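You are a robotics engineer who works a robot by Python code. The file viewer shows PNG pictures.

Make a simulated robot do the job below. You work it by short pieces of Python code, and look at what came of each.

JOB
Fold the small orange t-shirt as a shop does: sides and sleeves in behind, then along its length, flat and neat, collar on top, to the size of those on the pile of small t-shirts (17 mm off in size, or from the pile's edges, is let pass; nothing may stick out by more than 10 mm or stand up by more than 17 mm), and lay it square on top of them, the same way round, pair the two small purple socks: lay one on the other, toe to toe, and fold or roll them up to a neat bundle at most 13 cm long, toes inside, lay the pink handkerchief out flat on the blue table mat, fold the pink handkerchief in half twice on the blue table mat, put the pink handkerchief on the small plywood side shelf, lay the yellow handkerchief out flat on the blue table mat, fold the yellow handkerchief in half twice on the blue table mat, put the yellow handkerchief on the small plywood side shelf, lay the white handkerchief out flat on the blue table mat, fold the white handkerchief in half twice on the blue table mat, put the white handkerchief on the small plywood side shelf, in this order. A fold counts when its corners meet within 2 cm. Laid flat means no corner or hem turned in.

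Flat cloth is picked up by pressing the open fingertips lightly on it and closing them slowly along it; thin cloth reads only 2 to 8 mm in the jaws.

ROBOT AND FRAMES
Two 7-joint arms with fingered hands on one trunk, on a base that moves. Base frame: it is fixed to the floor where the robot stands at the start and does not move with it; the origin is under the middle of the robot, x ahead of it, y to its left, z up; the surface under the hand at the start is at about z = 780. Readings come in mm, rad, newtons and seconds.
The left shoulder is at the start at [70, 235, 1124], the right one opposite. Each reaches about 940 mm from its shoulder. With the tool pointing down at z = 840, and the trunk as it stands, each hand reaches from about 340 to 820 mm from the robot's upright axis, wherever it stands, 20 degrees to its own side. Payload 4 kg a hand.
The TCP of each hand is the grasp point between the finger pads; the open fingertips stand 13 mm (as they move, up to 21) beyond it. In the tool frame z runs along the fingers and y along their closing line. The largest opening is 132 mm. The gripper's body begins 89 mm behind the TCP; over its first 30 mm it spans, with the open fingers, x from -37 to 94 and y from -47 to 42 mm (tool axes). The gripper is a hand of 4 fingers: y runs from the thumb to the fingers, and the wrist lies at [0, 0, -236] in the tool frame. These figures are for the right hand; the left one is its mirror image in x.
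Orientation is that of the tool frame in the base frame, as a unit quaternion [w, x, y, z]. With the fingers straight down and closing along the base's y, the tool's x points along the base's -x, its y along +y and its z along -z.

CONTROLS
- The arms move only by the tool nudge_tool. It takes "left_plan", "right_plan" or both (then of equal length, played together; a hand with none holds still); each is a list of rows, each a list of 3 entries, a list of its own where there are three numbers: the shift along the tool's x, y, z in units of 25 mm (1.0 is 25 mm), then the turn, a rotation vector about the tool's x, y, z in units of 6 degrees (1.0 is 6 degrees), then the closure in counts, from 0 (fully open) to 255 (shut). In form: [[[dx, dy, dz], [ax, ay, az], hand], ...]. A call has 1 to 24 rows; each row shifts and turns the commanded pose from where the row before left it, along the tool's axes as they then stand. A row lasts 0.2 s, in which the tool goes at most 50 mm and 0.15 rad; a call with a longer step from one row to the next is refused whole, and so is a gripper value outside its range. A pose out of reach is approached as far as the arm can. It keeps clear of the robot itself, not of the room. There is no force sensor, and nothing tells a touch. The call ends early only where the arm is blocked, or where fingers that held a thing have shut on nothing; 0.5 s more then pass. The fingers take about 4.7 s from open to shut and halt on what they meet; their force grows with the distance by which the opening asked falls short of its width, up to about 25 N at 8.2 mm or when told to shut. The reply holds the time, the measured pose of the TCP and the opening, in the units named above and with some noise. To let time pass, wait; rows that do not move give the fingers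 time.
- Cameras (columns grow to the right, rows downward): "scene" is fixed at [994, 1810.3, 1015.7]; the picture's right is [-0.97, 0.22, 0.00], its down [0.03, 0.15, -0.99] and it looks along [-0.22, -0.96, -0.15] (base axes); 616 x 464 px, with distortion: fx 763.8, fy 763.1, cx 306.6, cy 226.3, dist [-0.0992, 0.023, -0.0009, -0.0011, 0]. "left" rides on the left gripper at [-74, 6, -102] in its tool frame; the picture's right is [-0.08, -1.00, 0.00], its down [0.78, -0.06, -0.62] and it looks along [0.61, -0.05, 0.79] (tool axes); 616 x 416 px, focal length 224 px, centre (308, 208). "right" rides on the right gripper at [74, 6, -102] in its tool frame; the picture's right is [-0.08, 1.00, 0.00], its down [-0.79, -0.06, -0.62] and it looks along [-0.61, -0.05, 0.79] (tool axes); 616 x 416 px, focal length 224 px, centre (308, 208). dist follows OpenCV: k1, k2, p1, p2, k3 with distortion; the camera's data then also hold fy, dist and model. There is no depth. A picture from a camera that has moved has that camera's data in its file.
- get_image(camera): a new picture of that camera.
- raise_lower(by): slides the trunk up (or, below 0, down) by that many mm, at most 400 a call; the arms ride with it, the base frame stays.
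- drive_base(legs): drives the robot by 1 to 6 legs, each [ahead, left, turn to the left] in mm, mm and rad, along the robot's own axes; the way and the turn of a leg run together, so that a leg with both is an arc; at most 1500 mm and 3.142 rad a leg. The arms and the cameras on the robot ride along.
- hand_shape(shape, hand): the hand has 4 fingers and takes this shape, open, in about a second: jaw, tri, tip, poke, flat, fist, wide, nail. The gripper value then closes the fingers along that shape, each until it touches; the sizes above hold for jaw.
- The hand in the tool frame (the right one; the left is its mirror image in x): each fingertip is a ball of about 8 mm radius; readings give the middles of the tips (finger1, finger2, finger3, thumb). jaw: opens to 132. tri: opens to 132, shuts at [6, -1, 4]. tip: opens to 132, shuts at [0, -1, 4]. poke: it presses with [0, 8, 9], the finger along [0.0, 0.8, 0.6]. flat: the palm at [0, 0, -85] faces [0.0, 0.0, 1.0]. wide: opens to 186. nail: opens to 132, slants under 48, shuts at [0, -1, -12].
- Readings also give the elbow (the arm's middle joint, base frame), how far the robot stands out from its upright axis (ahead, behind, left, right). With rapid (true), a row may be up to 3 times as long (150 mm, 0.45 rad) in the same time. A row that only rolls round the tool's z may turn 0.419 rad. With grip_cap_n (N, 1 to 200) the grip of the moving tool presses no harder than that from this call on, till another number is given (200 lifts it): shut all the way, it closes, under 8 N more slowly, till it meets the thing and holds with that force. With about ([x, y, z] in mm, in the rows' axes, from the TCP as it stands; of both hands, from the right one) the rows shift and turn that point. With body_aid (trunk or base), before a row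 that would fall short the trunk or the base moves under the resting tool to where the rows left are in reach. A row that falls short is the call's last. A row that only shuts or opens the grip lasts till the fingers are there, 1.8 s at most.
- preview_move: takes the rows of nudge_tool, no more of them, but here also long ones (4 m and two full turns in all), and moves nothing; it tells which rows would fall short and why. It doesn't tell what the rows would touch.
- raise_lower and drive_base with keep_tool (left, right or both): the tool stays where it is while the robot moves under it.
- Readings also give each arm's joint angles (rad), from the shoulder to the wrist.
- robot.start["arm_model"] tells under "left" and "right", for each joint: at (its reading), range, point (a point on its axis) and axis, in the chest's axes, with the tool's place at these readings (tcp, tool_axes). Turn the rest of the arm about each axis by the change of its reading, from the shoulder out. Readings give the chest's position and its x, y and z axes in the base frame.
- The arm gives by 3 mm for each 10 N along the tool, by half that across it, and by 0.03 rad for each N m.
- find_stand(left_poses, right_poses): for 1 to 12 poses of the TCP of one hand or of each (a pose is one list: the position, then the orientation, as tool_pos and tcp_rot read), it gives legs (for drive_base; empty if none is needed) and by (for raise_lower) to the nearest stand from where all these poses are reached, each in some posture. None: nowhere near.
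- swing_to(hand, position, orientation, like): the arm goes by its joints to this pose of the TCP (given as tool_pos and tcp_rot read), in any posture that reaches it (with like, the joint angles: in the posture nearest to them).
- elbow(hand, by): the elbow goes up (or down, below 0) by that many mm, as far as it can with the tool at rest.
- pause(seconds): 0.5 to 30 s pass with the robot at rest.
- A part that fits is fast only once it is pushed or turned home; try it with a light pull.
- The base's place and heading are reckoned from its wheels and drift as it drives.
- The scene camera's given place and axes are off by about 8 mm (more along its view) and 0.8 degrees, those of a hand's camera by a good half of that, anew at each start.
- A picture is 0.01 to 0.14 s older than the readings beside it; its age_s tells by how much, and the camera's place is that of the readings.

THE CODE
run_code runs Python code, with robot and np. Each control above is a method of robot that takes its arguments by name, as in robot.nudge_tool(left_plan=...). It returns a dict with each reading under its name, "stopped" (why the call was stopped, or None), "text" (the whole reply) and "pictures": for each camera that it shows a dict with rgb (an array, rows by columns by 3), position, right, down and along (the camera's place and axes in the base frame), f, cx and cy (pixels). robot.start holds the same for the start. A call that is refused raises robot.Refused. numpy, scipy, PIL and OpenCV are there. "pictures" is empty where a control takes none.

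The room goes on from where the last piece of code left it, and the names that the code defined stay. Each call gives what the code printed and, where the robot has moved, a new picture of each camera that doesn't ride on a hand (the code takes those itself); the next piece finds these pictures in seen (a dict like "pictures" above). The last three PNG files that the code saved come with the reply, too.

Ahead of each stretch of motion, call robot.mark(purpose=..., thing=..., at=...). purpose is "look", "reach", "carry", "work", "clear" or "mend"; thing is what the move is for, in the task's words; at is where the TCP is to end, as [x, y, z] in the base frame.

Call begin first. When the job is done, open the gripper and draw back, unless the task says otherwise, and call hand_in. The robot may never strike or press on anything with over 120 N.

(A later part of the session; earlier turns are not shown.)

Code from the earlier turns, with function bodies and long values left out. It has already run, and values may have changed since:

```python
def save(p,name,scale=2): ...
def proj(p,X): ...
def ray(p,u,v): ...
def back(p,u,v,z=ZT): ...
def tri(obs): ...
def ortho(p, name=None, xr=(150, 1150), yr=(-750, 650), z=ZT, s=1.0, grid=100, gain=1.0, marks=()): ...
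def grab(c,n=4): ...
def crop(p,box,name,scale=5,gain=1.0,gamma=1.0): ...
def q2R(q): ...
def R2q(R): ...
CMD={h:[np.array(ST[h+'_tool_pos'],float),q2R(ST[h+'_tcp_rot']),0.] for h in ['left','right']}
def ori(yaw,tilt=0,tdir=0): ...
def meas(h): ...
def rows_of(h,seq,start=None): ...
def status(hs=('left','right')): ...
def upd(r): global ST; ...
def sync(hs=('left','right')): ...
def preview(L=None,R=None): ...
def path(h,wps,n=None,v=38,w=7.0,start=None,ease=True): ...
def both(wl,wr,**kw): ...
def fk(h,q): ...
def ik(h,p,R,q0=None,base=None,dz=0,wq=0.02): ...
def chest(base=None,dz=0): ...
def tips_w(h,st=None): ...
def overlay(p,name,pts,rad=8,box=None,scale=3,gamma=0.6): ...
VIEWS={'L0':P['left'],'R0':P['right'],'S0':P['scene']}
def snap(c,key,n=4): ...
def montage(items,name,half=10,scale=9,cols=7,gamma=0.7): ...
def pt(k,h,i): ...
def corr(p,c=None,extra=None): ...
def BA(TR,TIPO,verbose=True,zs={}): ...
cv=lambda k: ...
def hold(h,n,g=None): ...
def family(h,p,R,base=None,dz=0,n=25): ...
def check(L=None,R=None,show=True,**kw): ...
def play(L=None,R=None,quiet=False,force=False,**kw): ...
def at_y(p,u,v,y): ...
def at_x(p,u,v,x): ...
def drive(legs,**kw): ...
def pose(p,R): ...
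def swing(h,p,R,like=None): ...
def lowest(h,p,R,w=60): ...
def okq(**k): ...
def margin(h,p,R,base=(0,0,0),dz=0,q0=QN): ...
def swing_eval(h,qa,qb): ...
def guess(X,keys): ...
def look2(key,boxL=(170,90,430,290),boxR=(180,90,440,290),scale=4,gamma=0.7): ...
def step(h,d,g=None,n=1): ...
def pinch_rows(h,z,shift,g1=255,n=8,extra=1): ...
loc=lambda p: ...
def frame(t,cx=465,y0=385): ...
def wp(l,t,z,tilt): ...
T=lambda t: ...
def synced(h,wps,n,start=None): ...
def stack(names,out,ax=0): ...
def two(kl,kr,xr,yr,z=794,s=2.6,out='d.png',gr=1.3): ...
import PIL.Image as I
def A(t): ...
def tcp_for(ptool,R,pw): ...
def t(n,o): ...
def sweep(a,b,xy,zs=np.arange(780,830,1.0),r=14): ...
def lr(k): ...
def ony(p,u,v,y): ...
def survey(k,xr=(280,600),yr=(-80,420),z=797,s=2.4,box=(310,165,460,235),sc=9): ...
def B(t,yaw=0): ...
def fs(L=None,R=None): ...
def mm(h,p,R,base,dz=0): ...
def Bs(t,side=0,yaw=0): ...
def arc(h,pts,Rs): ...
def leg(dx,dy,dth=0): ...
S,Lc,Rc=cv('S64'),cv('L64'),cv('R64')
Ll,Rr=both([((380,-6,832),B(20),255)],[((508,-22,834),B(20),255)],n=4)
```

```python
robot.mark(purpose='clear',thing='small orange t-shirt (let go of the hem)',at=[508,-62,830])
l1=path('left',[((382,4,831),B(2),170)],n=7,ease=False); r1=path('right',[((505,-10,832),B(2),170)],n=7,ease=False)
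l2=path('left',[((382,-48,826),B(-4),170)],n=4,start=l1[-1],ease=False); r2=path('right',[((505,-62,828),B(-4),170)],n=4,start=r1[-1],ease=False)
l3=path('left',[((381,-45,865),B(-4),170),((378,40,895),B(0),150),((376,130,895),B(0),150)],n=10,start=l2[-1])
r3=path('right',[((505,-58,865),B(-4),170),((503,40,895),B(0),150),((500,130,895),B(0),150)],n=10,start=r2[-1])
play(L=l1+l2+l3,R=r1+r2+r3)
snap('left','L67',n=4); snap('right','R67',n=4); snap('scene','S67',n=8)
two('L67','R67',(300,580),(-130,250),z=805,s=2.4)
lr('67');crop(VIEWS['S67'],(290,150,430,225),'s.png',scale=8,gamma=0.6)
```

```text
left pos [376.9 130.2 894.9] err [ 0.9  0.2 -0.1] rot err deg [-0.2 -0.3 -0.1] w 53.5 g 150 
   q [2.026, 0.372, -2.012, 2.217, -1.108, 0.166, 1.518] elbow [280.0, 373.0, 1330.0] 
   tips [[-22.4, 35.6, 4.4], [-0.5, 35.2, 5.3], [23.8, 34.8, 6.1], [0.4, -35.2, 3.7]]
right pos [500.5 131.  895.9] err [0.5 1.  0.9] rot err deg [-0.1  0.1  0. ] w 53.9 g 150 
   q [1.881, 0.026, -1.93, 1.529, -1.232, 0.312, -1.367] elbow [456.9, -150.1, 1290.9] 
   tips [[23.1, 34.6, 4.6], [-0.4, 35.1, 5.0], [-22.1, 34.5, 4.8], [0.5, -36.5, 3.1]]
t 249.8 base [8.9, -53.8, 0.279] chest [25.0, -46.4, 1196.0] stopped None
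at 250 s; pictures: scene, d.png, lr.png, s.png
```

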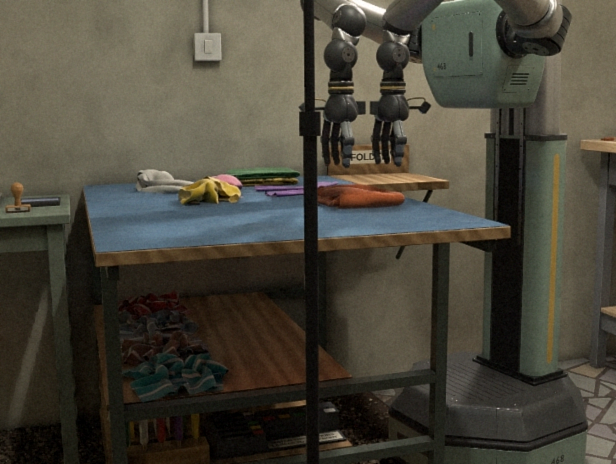

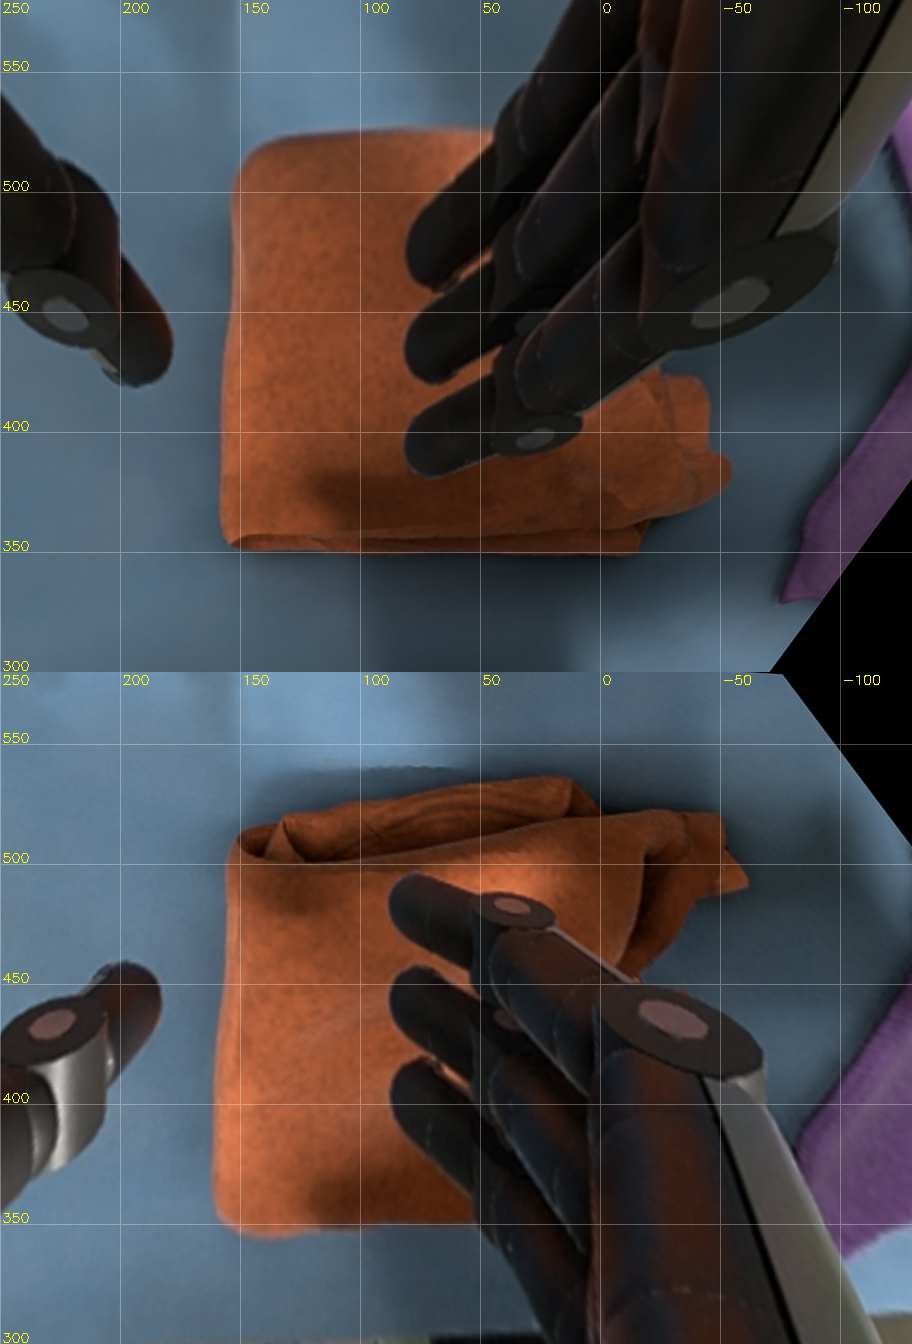

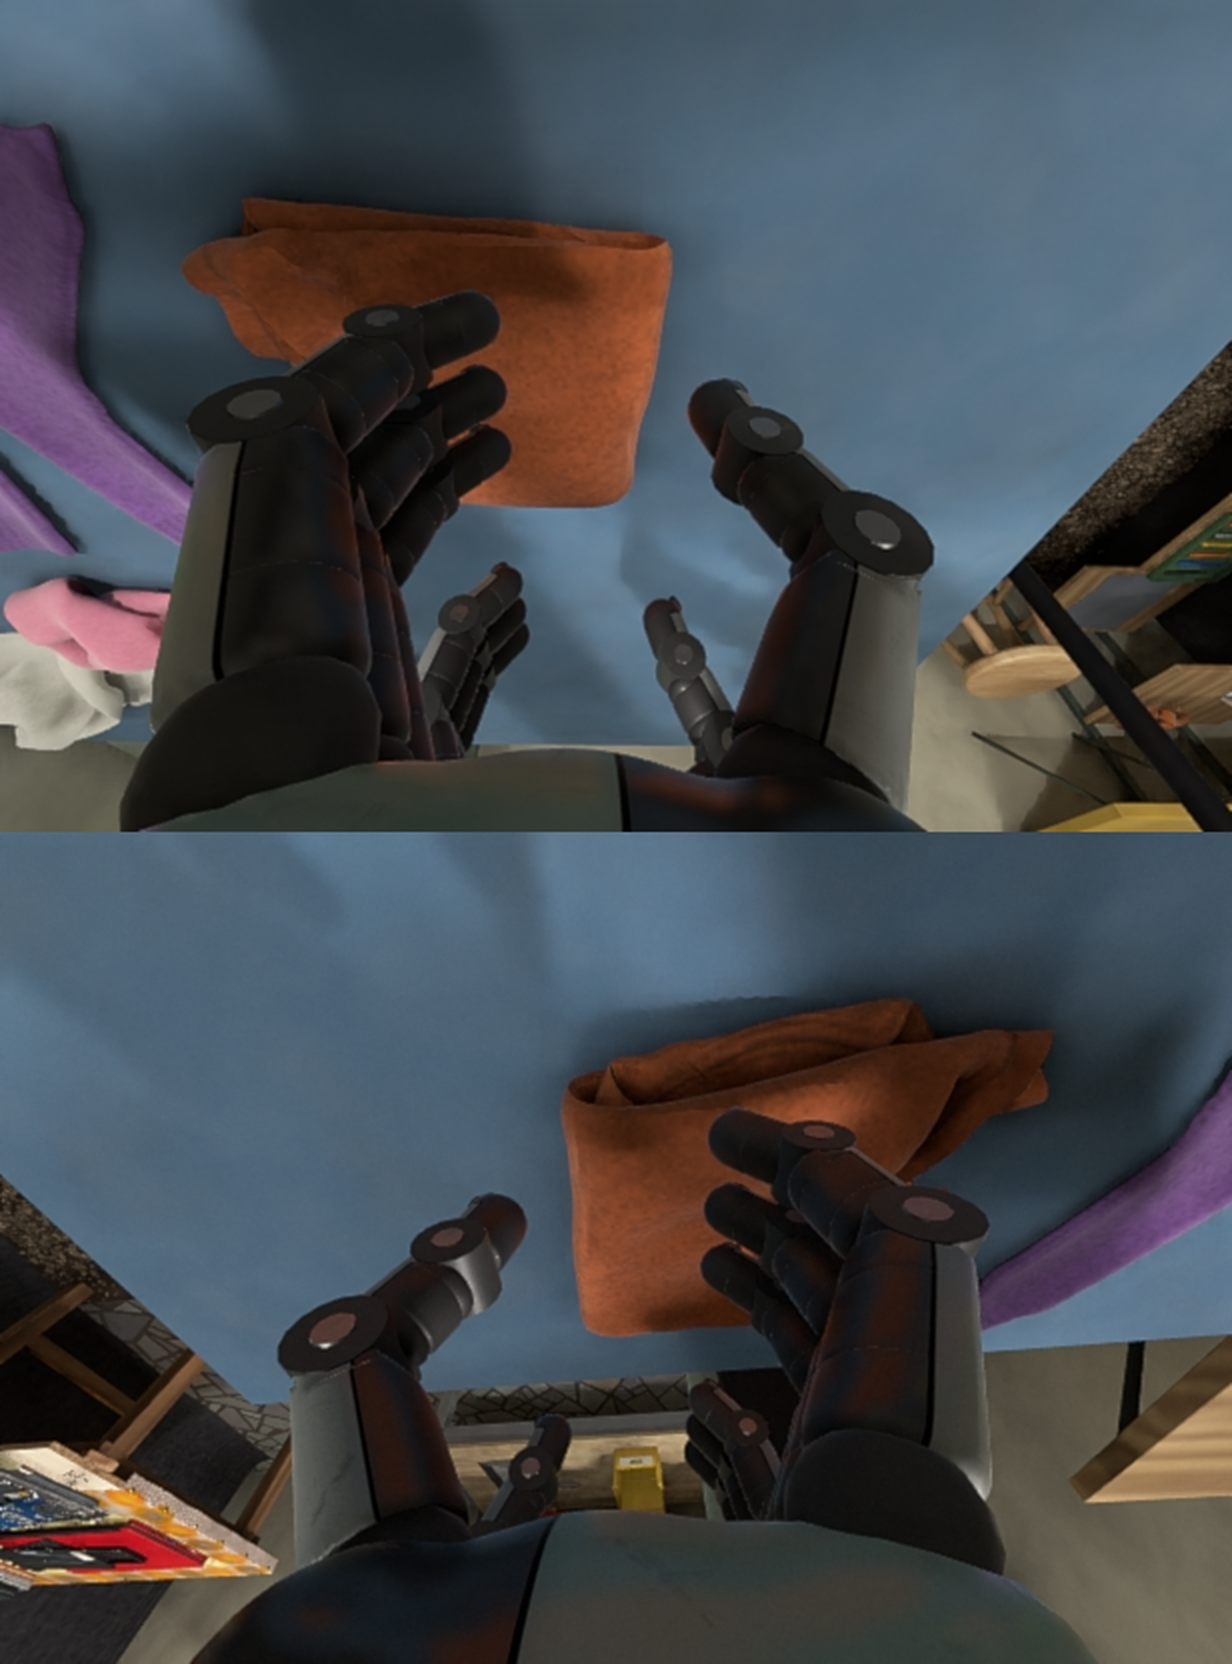

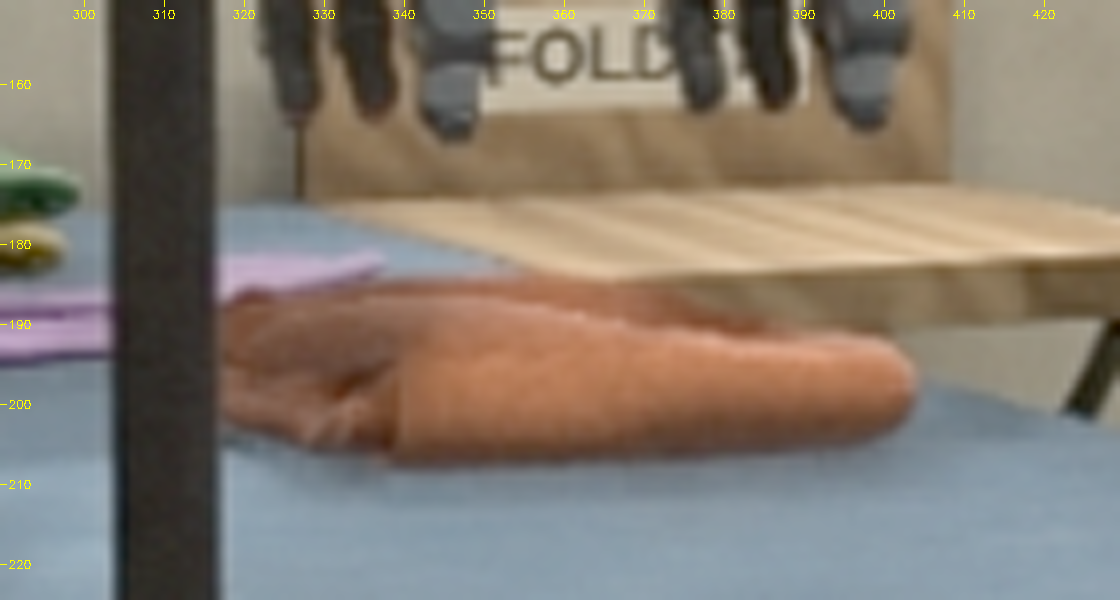

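```python
robot.mark(purpose='reach',thing='small orange t-shirt (the fold corners)',at=[494,155,803])
Ll,Rr=both([((370,158,850),B(-12),170),((369,160,802.5),B(-12),170)],[((494,153,850),B(-12),170),((494,155,802.8),B(-12),170)],n=8)
play(L=Ll,R=Rr)
look2('68'); snap('scene','S68',n=8); crop(VIEWS['S68'],(290,150,430,225),'s.png',scale=8,gamma=0.6)
```

```text
left pos [369.7 160.8 803.3] err [0.7 0.8 0.8] rot err deg [ 0.3 -0.2  0.4] w 44.1 g 170 
   q [1.854, 0.583, -2.222, 2.175, -0.84, -0.016, 1.216] elbow [253.1, 438.0, 1261.2] 
   tips [[-23.3, 29.6, 4.7], [0.5, 29.7, 5.8], [22.7, 30.1, 5.0], [-0.2, -31.8, 3.7]]
right pos [494.1 156.7 805.2] err [0.1 1.7 2.4] rot err deg [-0.3  0.   0. ] w 44.1 g 170 
   q [1.614, -0.291, -1.967, 1.009, -1.456, 0.239, -1.587] elbow [417.9, -48.8, 1197.2] 
   tips [[23.2, 28.8, 4.9], [-0.3, 29.9, 5.3], [-22.7, 29.9, 5.6], [-0.5, -31.2, 2.8]]
t 252.6 base [8.9, -53.8, 0.279] chest [24.4, -45.2, 1196.0] stopped None
at 253 s; pictures: scene, l.png, r.png, s.png
```

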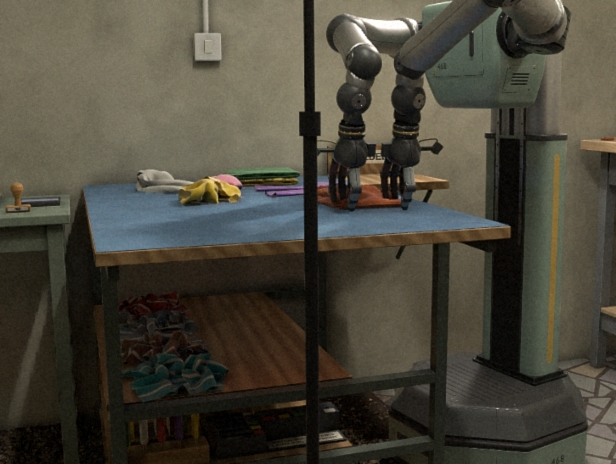

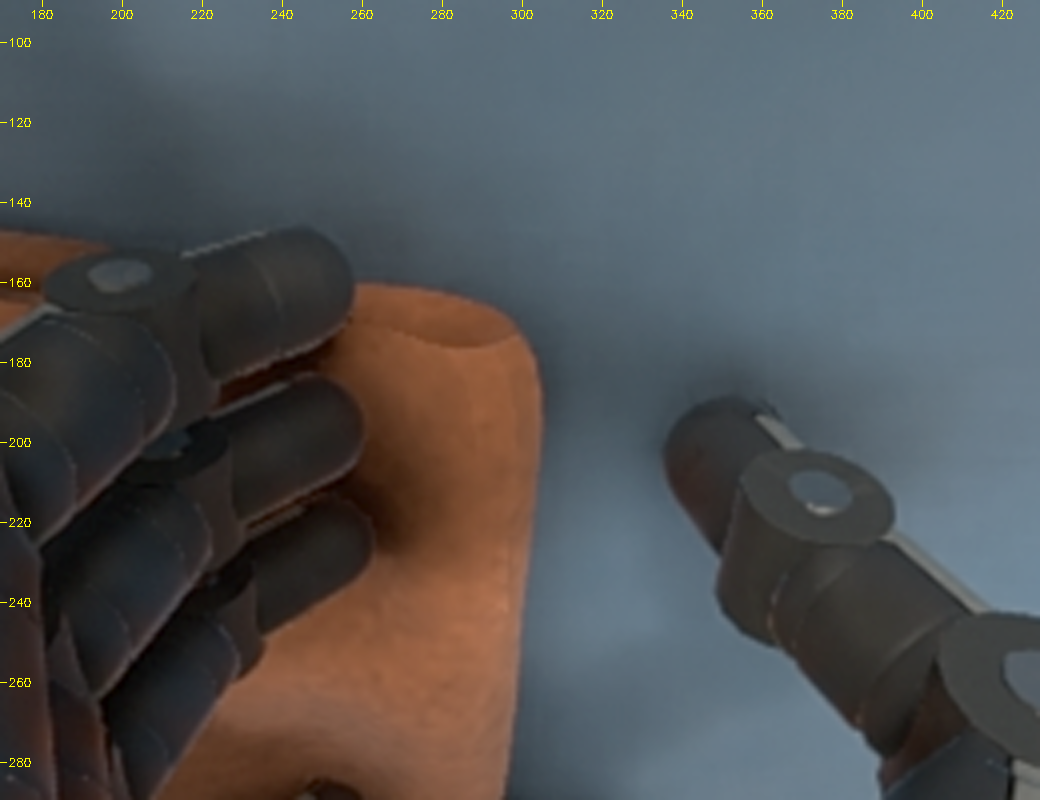

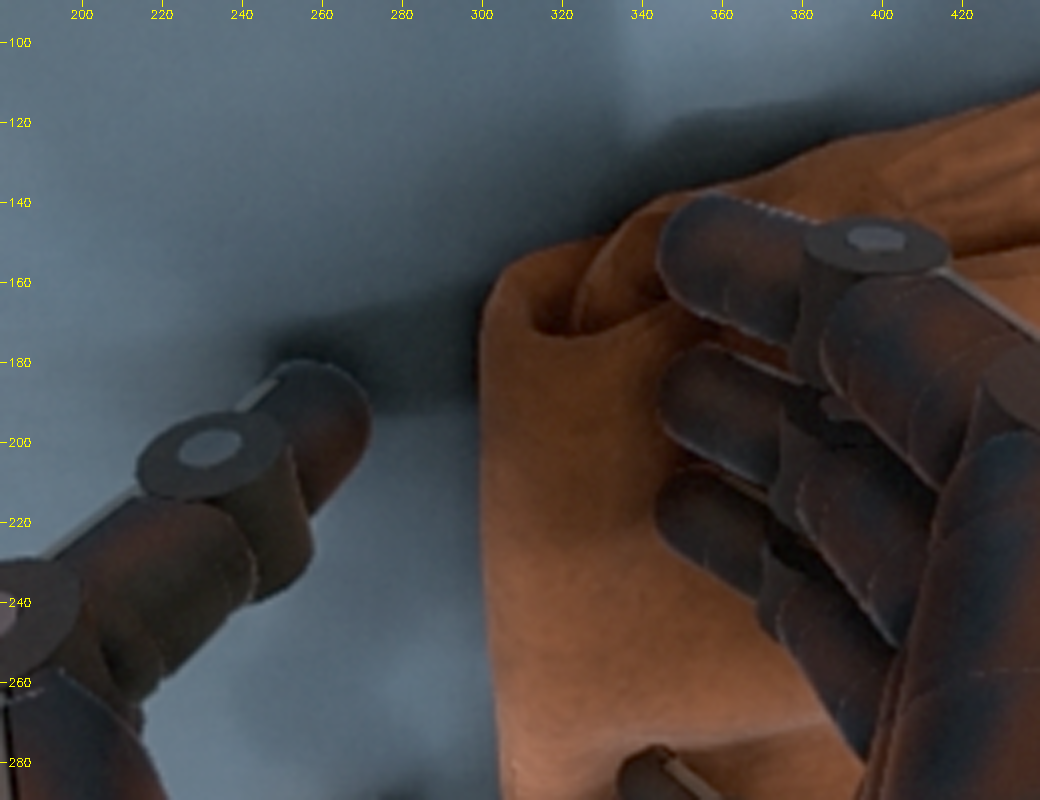

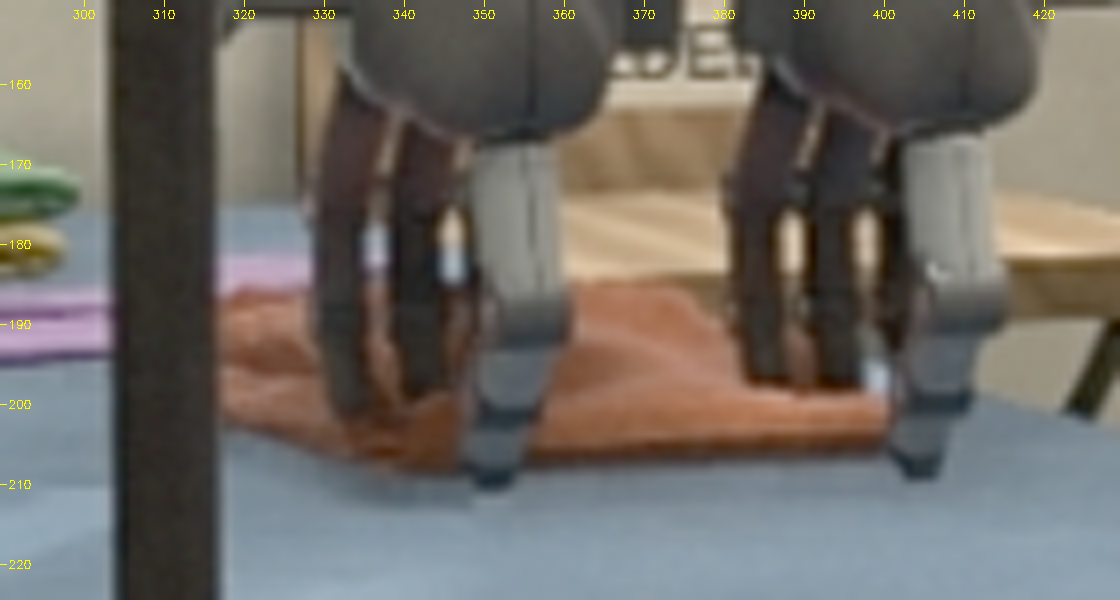

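```python
robot.mark(purpose='work',thing='small orange t-shirt (pinch the fold)',at=[494,135,801])
play(L=pinch_rows('left',801.5,(0,-20,0),n=8,extra=2),R=pinch_rows('right',801.8,(0,-20,0),n=8,extra=2))
look2('69'); snap('scene','S69',n=8); crop(VIEWS['S69'],(290,150,430,225),'s.png',scale=8,gamma=0.6)
```

```text
left pos [370.2 141.5 803.5] err [1.2 1.5 2. ] rot err deg [ 0.2 -0.3  0.1] w 5.6 g 255.0 
   q [2.026, 0.374, -2.456, 2.187, -0.565, 0.019, 1.342] elbow [280.0, 382.0, 1319.0] 
   tips [[-23.3, -0.9, -1.2], [1.1, 13.5, 5.3], [22.7, 4.9, 3.4], [0.1, -2.5, -1.5]]
right pos [494.2 139.  805.1] err [0.2 4.  3.3] rot err deg [-0.   0.   0.1] w 7.3 g 255.0 
   q [1.698, -0.244, -2.072, 1.168, -1.335, 0.326, -1.484] elbow [426.9, -63.0, 1222.1] 
   tips [[22.8, 0.3, 0.6], [0.3, 16.5, 4.7], [-22.8, 7.8, 3.5], [0.3, -1.9, -2.7]]
t 256.2 base [8.9, -53.8, 0.279] chest [24.0, -45.2, 1196.0] stopped None
at 256 s; pictures: scene, l.png, r.png, s.png
```

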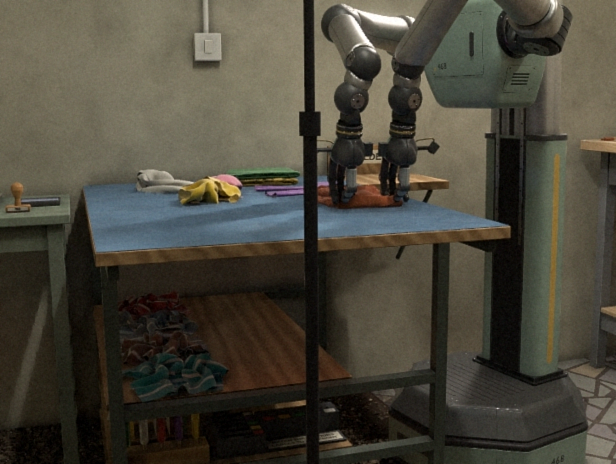

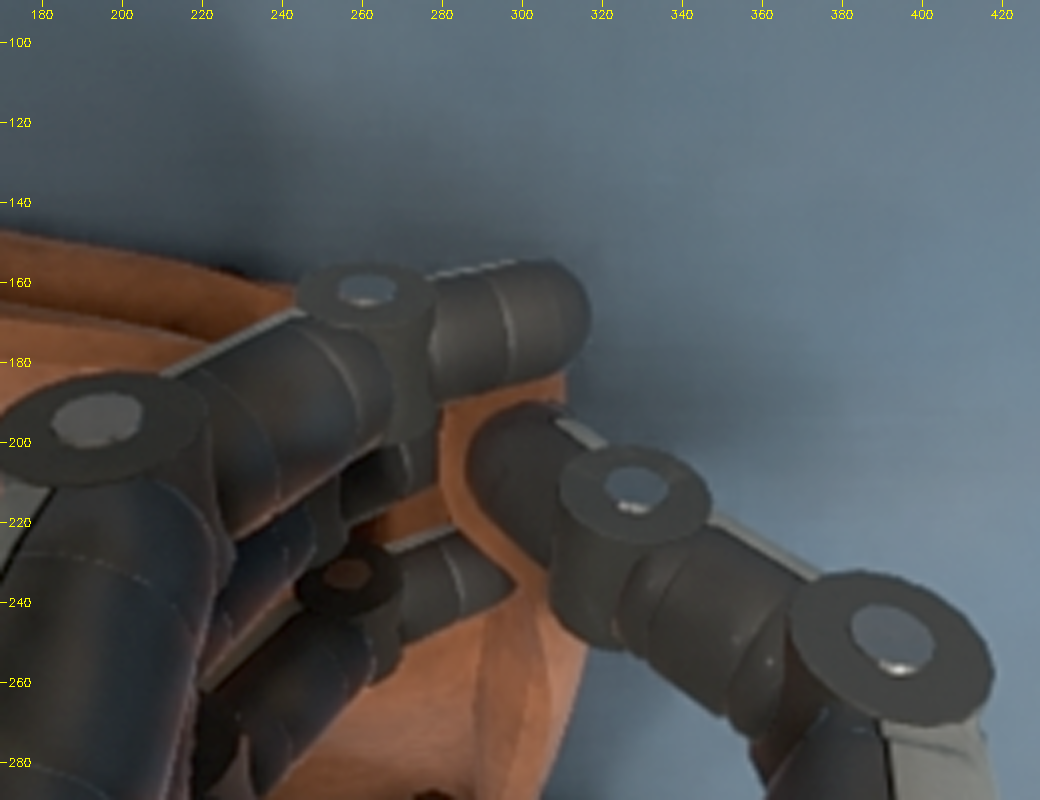

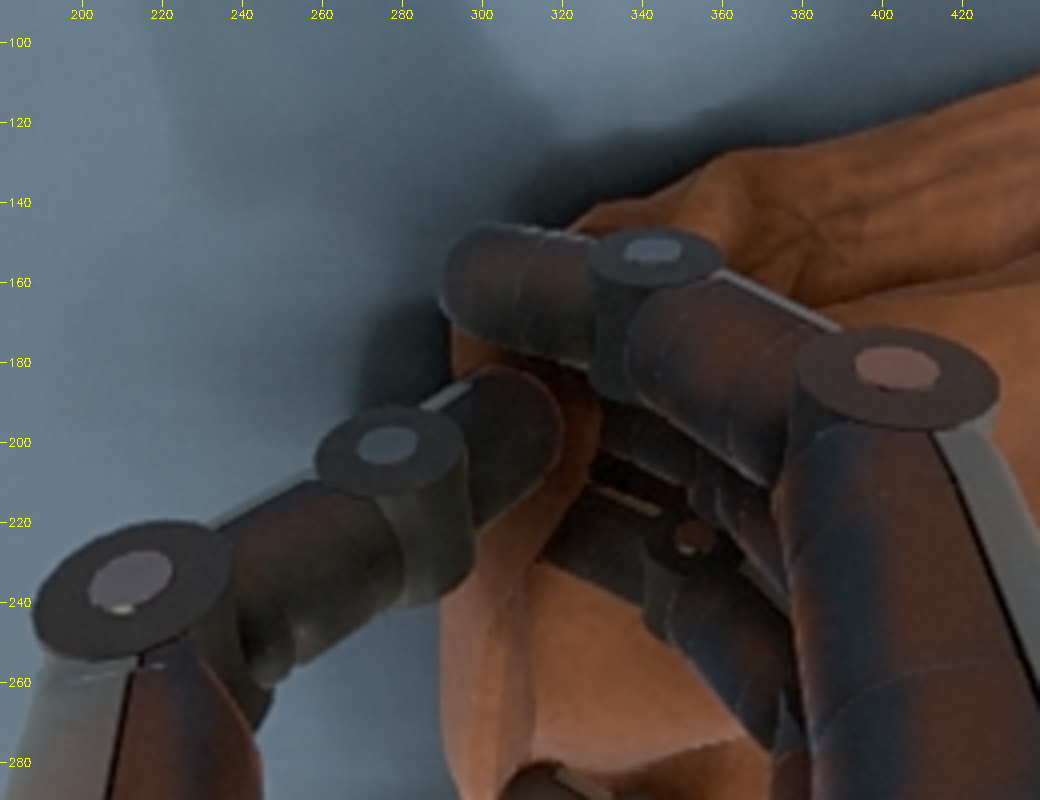

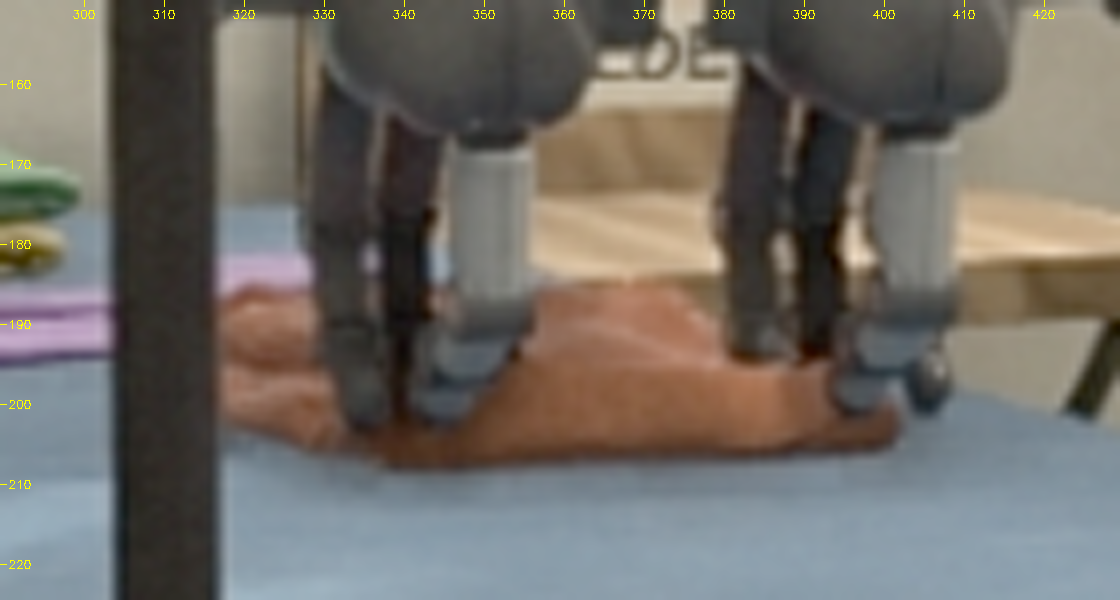

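```python
def Ay(t,yaw): return ori(180+yaw,t,yaw)
def evalstand(b,dz,lean):
    res=[]
    for h,yy,xo in (('left',-434,-6),('right',-558,6)):
        for p,R in (((630+xo,yy+7,1030),Ay(lean*0.7,5)),((488+xo,yy,845),Ay(lean,5))):
            m,q,el=margin(h,p,R,base=b,dz=dz); res.append((round(float(m),2),el))
    return res
out=[]
for th in (-0.3,-0.5,-0.7,-0.9):
  for bx in (20,80,140):
    for by in (-60,-120,-180,-240):
        r=evalstand((bx,by,th),0,35); out.append((min(x[0] for x in r),(bx,by,th),[x[0] for x in r],r[2][1].round(0),r[3][1].round(0)))
out.sort(key=lambda o:-o[0])
for o in out[:28]: print(o)
r=robot.preview_move(left_plan=[[[0,0,-1],[0,0,0],255]],right_plan=[[[0,0,-1],[0,0,0],255]]); print(r['text'][:900])
```

```text
(0.22, (20, -180, -0.7), [0.25, 0.22, 0.31, 0.67], array([ 219., -577., 1297.]), array([  90., -724., 1191.]))
(0.2, (20, -240, -0.7), [0.23, 0.2, 0.26, 0.67], array([ 226., -621., 1303.]), array([ 119., -766., 1183.]))
(0.2, (80, -120, -0.9), [0.21, 0.21, 0.2, 0.65], array([ 215., -519., 1309.]), array([  62., -660., 1194.]))
(0.19, (20, -120, -0.7), [0.25, 0.19, 0.32, 0.65], array([ 214., -521., 1306.]), array([  67., -675., 1194.]))
(0.19, (80, -180, -0.9), [0.19, 0.21, 0.2, 0.71], array([ 219., -577., 1302.]), array([  81., -713., 1183.]))
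(0.18, (20, -240, -0.5), [0.31, 0.18, 0.41, 0.49], array([ 242., -670., 1329.]), array([ 147., -793., 1186.]))
(0.18, (80, -240, -0.7), [0.26, 0.18, 0.4, 0.47], array([ 243., -671., 1329.]), array([ 136., -790., 1167.]))
(0.17, (80, -60, -0.9), [0.21, 0.17, 0.18, 0.62], array([ 218., -455., 1307.]), array([  51., -604., 1198.]))
(0.15, (80, -240, -0.9), [0.16, 0.18, 0.15, 0.64], array([ 226., -622., 1306.]), array([ 106., -759., 1164.]))
(0.15, (140, -240, -0.9), [0.16, 0.15, 0.34, 0.45], array([ 244., -672., 1319.]), array([ 112., -777., 1126.]))
(0.14, (140, -180, -0.9), [0.24, 0.14, 0.4, 0.51], array([ 227., -625., 1325.]), array([  87., -730., 1173.]))
(0.13, (80, -180, -0.7), [0.27, 0.13, 0.44, 0.53], array([ 228., -630., 1328.]), array([ 102., -745., 1188.]))
(0.11, (140, -120, -0.9), [0.24, 0.11, 0.44, 0.61], array([ 218., -574., 1324.]), array([  67., -675., 1195.]))
(0.1, (20, -180, -0.5), [0.31, 0.1, 0.45, 0.55], array([ 227., -630., 1329.]), array([ 109., -751., 1190.]))
(0.09, (20, -60, -0.7), [0.23, 0.09, 0.29, 0.64], array([ 220., -458., 1292.]), array([  52., -621., 1194.]))
(0.07, (80, -120, -0.7), [0.27, 0.07, 0.48, 0.62], array([ 218., -582., 1326.]), array([  76., -693., 1198.]))
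(0.06, (140, -60, -0.9), [0.24, 0.06, 0.44, 0.58], array([ 217., -518., 1318.]), array([  56., -617., 1206.]))
(0.05, (80, -240, -0.5), [0.34, 0.05, 0.38, 0.31], array([ 265., -711., 1336.]), array([ 152., -812., 1133.]))
(0.04, (20, -240, -0.3), [0.33, 0.04, 0.38, 0.33], array([ 262., -707., 1335.]), array([ 161., -813., 1162.]))
(0.03, (140, -240, -0.7), [0.31, 0.03, 0.37, 0.3], array([ 264., -710., 1334.]), array([ 129., -794., 1079.]))
(0.0, (20, -180, -0.3), [0.15, 0.0, 0.43, 0.38], array([ 241., -667., 1336.]), array([ 124., -767., 1197.]))
(0.0, (20, -120, -0.5), [0.24, 0.0, 0.46, 0.61], array([ 218., -585., 1322.]), array([  80., -702., 1197.]))
(0.0, (80, -180, -0.5), [0.34, 0.0, 0.43, 0.36], array([ 243., -670., 1338.]), array([ 121., -767., 1191.]))
(0.0, (80, -60, -0.7), [0.26, 0.0, 0.49, 0.59], array([ 216., -528., 1319.]), array([  58., -637., 1201.]))
(0.0, (140, -120, -0.7), [0.31, 0.0, 0.49, 0.44], array([ 225., -617., 1340.]), array([  81., -702., 1201.]))
(0.0, (140, -180, -0.7), [0.32, 0.0, 0.42, 0.35], array([ 242., -668., 1335.]), array([ 101., -758., 1159.]))
(-0.02, (80, -240, -0.3), [0.32, -0.02, 0.35, 0.16], array([ 286., -739., 1340.]), array([ 168., -825., 1127.]))
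(-0.04, (140, -240, -0.5), [0.35, -0.04, 0.35, 0.14], array([ 287., -741., 1341.]), array([ 154., -816., 1087.]))
every row is in reach
left fingertips at the last pose, as now bent (base frame): [[347.0, 147.0, 827.0], [370.0, 131.0, 825.0], [393.0, 141.0, 825.0], [370.0, 148.0, 828.0]]
right fingertips at the last pose, as now bent (base frame): [[518.0, 140.0, 827.0], [495.0, 122.0, 826.0], [472.0, 131.0, 826.0], [495.0, 142.0, 829.0]]
at 256 s; pictures: scene
```

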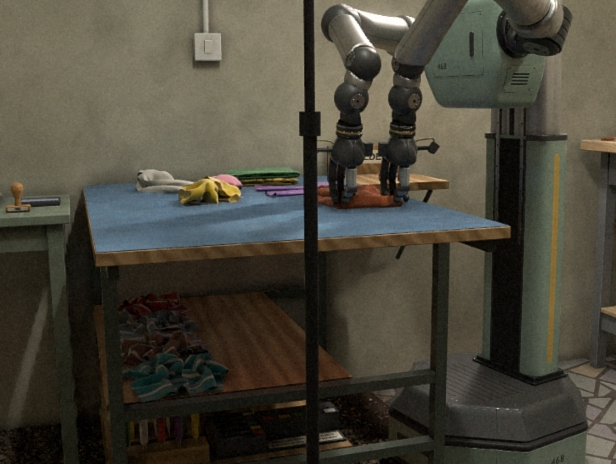

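```python
out=[]
for lean in (25,35):
 for th in (-0.9,-1.1,-1.3):
  for bx in (80,130,170):
    for by in (30,-10,-50,-90):
        r=evalstand((bx,by,th),0,lean); out.append((min(x[0] for x in r),lean,(bx,by,th),[x[0] for x in r],r[2][1].round(0),r[3][1].round(0),r[1][1].round(0)))
out=[o for o in out if o[5][1]>-600 and o[0]>0.02]
out.sort(key=lambda o:-o[0])
for o in out[:30]: print(o)
```

```text
(0.22, 25, (130, -50, -0.9), [0.25, 0.22, 0.23, 0.54], array([ 254., -454., 1324.]), array([  99., -592., 1232.]), array([ 492., -273., 1306.]))
(0.17, 35, (80, -50, -0.9), [0.21, 0.17, 0.17, 0.62], array([ 221., -444., 1301.]), array([  50., -594., 1198.]), array([ 432., -282., 1291.]))
(0.17, 35, (170, -50, -1.1), [0.19, 0.17, 0.19, 0.6], array([ 224., -464., 1314.]), array([  51., -575., 1203.]), array([ 466., -342., 1309.]))
(0.16, 25, (130, -10, -0.9), [0.24, 0.16, 0.17, 0.52], array([ 270., -406., 1299.]), array([  97., -553., 1231.]), array([ 476., -245., 1289.]))
(0.14, 35, (170, -10, -1.1), [0.18, 0.14, 0.15, 0.59], array([ 232., -415., 1315.]), array([  52., -535., 1202.]), array([ 458., -308., 1295.]))
(0.11, 35, (80, -10, -0.9), [0.2, 0.12, 0.11, 0.61], array([ 234., -397., 1275.]), array([  48., -555., 1197.]), array([ 418., -253., 1271.]))
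(0.08, 25, (170, -10, -0.9), [0.26, 0.08, 0.37, 0.48], array([ 262., -451., 1325.]), array([ 100., -561., 1239.]), array([ 489., -253., 1289.]))
(0.08, 35, (170, 30, -1.1), [0.17, 0.1, 0.08, 0.57], array([ 252., -368., 1284.]), array([  58., -493., 1201.]), array([ 447., -275., 1275.]))
(0.03, 25, (170, -50, -1.1), [0.21, 0.27, 0.03, 0.58], array([ 258., -421., 1319.]), array([  95., -563., 1226.]), array([ 519., -324., 1323.]))
at 256 s; pictures: none, as the robot has not moved
```

```python
for k,v in VIEWS.items():
    if v['position'][1]<-60 and k[0]!='S': print(k,np.round(v['position']),np.round(v['along'],2))
print(list(VIEWS.keys())[:40])
```

```text
R0 [ 303. -410. 1143.] [ 0.6 -0.1 -0.8]
R1 [ 469. -483. 1092.] [ 0.6 -0.1 -0.8]
R2 [ 568. -504.  994.] [ 0.6 -0.1 -0.8]
R3 [ 568. -485. 1091.] [ 0.9 -0.1 -0.5]
R7 [ 680. -191.  875.] [ 0.6  0.8 -0.1]
R8 [ 485. -330. 1063.] [ 0.6  0.7 -0.5]
R24 [ 375.  -63. 1000.] [-0.1  0.6 -0.8]
R32 [478. -64. 988.] [ 0.1  0.6 -0.8]
R57 [ 462.  -63. 1001.] [ 0.1  0.6 -0.8]
R58 [ 462.  -63. 1001.] [ 0.1  0.6 -0.8]
R66 [582. -62. 928.] [-0.6  0.3 -0.7]
['L0', 'R0', 'S0', 'R1', 'S1', 'R2', 'S2', 'R3', 'S3', 'L4', 'L5', 'S5', 'R7', 'S7', 'L7', 'S8', 'R8', 'L8', 'R9', 'L10', 'R10', 'L11', 'R11', 'L12', 'R12', 'L13', 'R13', 'S13', 'L14', 'R14', 'S14', 'L15', 'R15', 'S15', 'R16', 'S16', 'R17', 'R18', 'R19', 'S19']
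at 256 s; pictures: none, as the robot has not moved
```

```python
im=np.vstack([np.hstack([VIEWS['R0']['rgb'],VIEWS['R1']['rgb']]),np.hstack([VIEWS['R2']['rgb'],VIEWS['R3']['rgb']])]).astype(np.uint8)
I.fromarray(im).resize((int(1232*1.4),int(832*1.4)),I.LANCZOS).save('m.png')
ortho(cv('R0'),'d.png',xr=(50,900),yr=(-800,-300),z=784,s=1.6,grid=50,gain=1.3)
ortho(cv('R1'),'d2.png',xr=(400,900),yr=(-750,-350),z=820,s=2.4,grid=50,gain=1.3)
```

```text
at 256 s; pictures: m.png, d.png, d2.png
```

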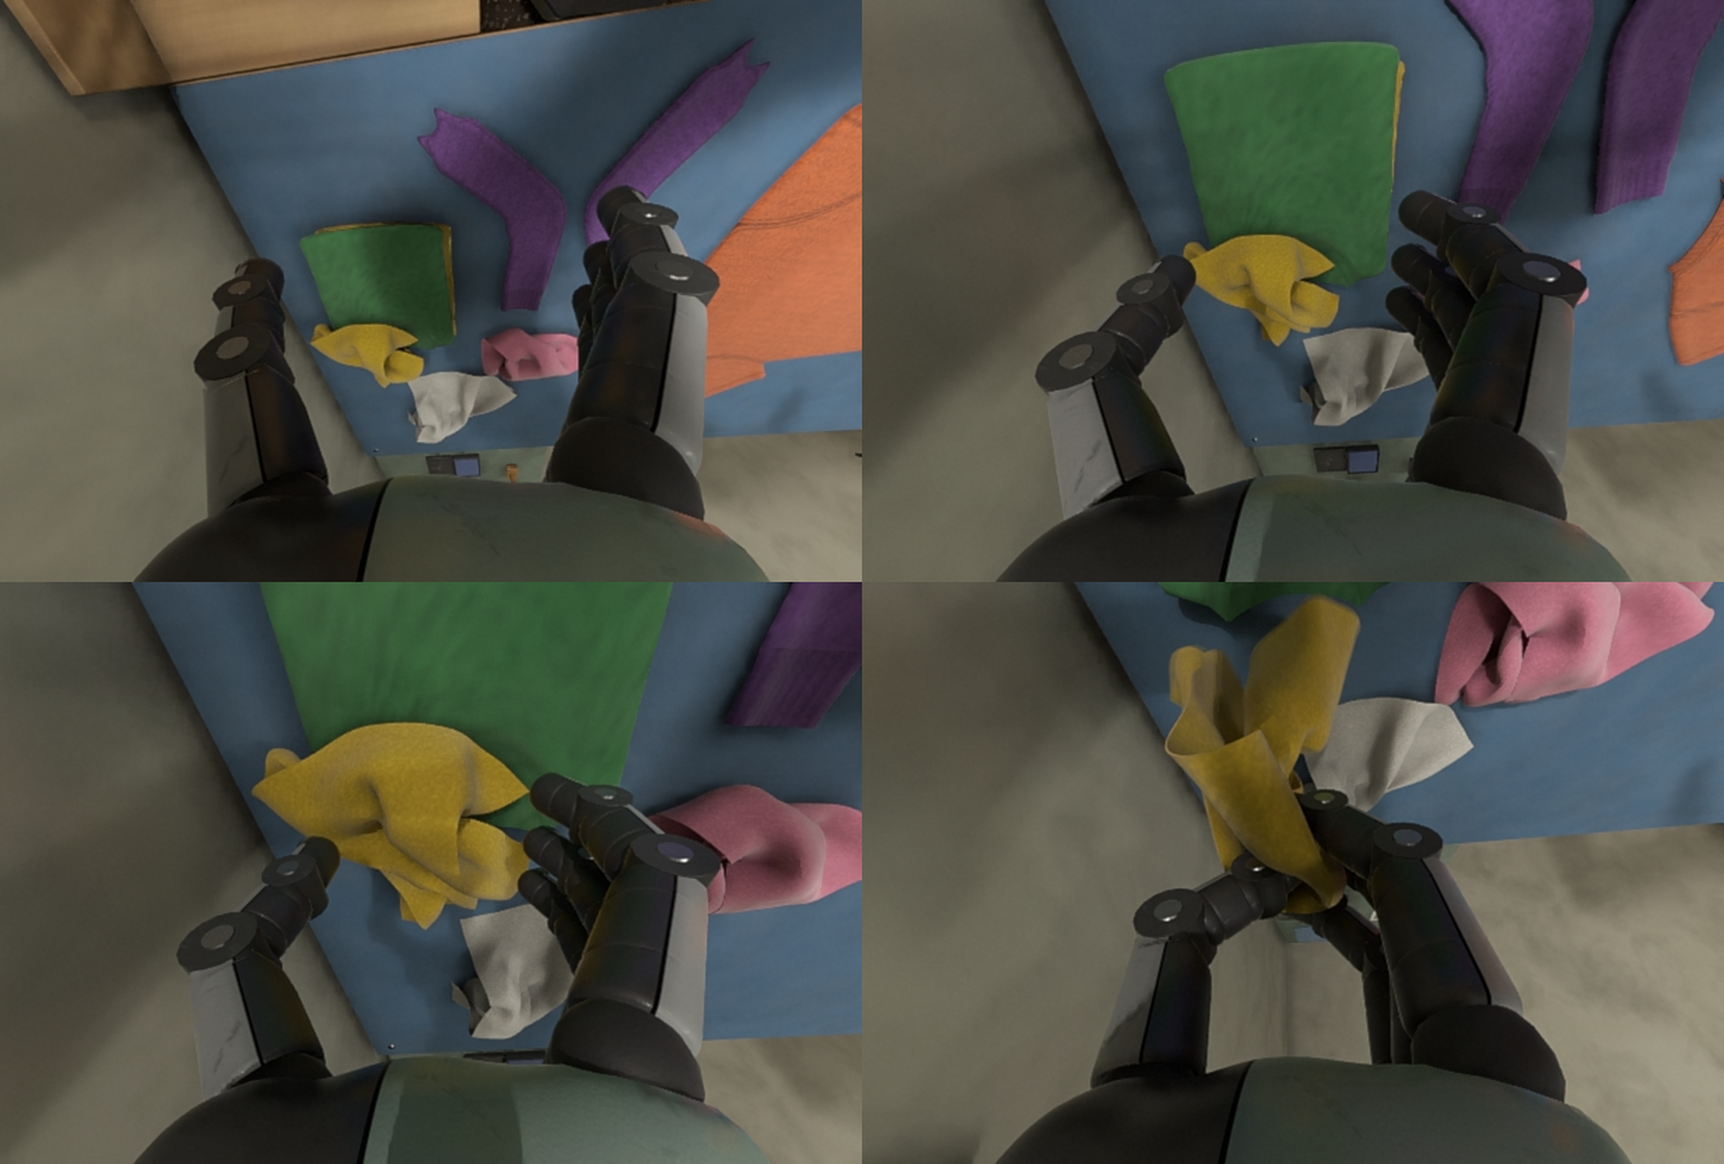

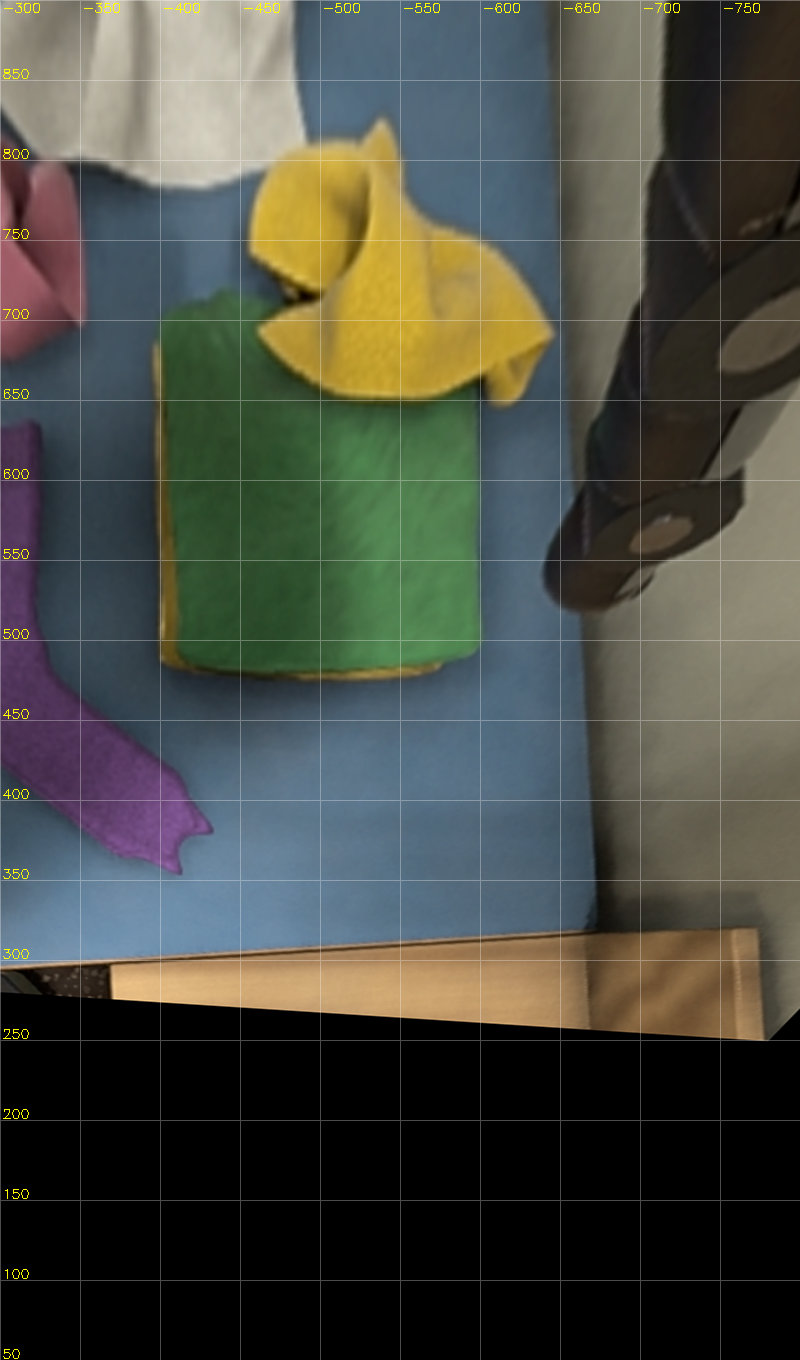

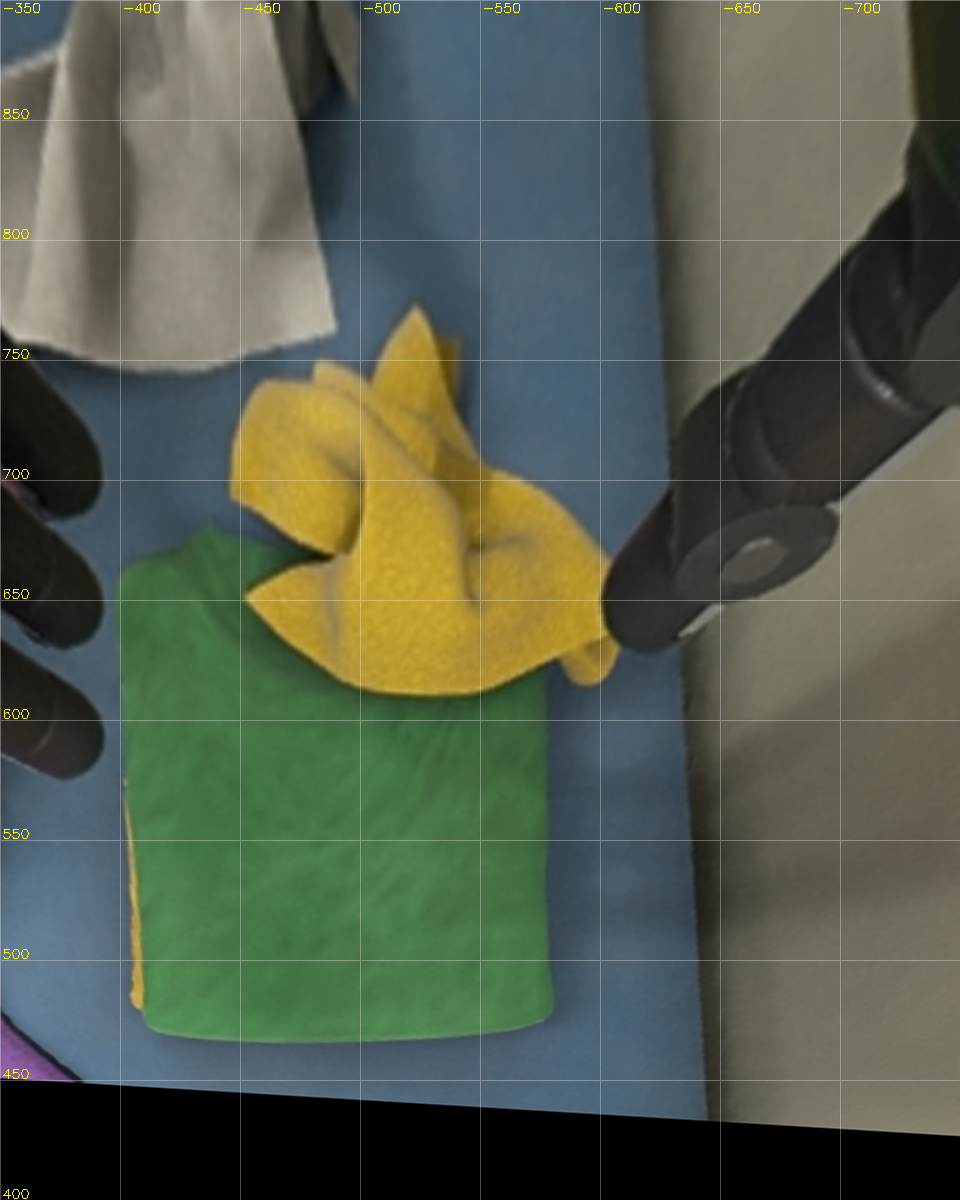

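```python
robot.mark(purpose='carry',thing='small orange t-shirt',at=[505,10,1065])
pts=[(-6,45),(-28,98),(-64,148),(-105,190),(-125,232),(-125,262)]; Rs=[B(-12),B(-12),B(-10),B(-6),B(-2),B(0)]
dxs=[0,0,0,0,2,8]
def arc2(h): 
    p0=CMD[h][0].copy(); return [(p0+np.array([dx,dy,dz]),R,255) for (dy,dz),R,dx in zip(pts,Rs,dxs)]
Ll=synced('left',arc2('left'),n=16); Rr=synced('right',arc2('right'),n=16)
play(L=Ll,R=Rr)
snap('left','L70',n=4); snap('right','R70',n=4); snap('scene','S70',n=8)
lr('70'); crop(VIEWS['S70'],(280,70,440,225),'s.png',scale=7,gamma=0.6)
```

```text
left pos [ 377.7   14.7 1064. ] err [ 0.7 -0.3  0.5] rot err deg [0.2 0.1 0.1] w 2.1 g 255 
   q [2.517, 0.115, -1.897, 2.051, -0.915, 0.723, 1.756] elbow [214.1, 262.1, 1469.9] 
   tips [[-22.9, -2.5, -1.0], [0.0, 14.2, 6.5], [23.8, 0.3, 2.1], [0.3, -2.0, -0.8]]
right pos [ 502.6    9.4 1064.4] err [ 0.6 -0.6  0.6] rot err deg [-0.1 -0.1  0. ] w 1.4 g 255 
   q [2.339, 0.344, -1.976, 1.852, -1.253, 0.641, -1.403] elbow [405.9, -277.9, 1419.2] 
   tips [[23.0, -3.7, -1.1], [0.5, 18.3, 7.2], [-23.3, 8.1, 4.3], [0.1, 0.0, -1.4]]
t 261.0 base [8.9, -53.8, 0.277] chest [24.4, -47.4, 1194.9] stopped None
at 262 s; pictures: scene, lr.png, s.png
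```

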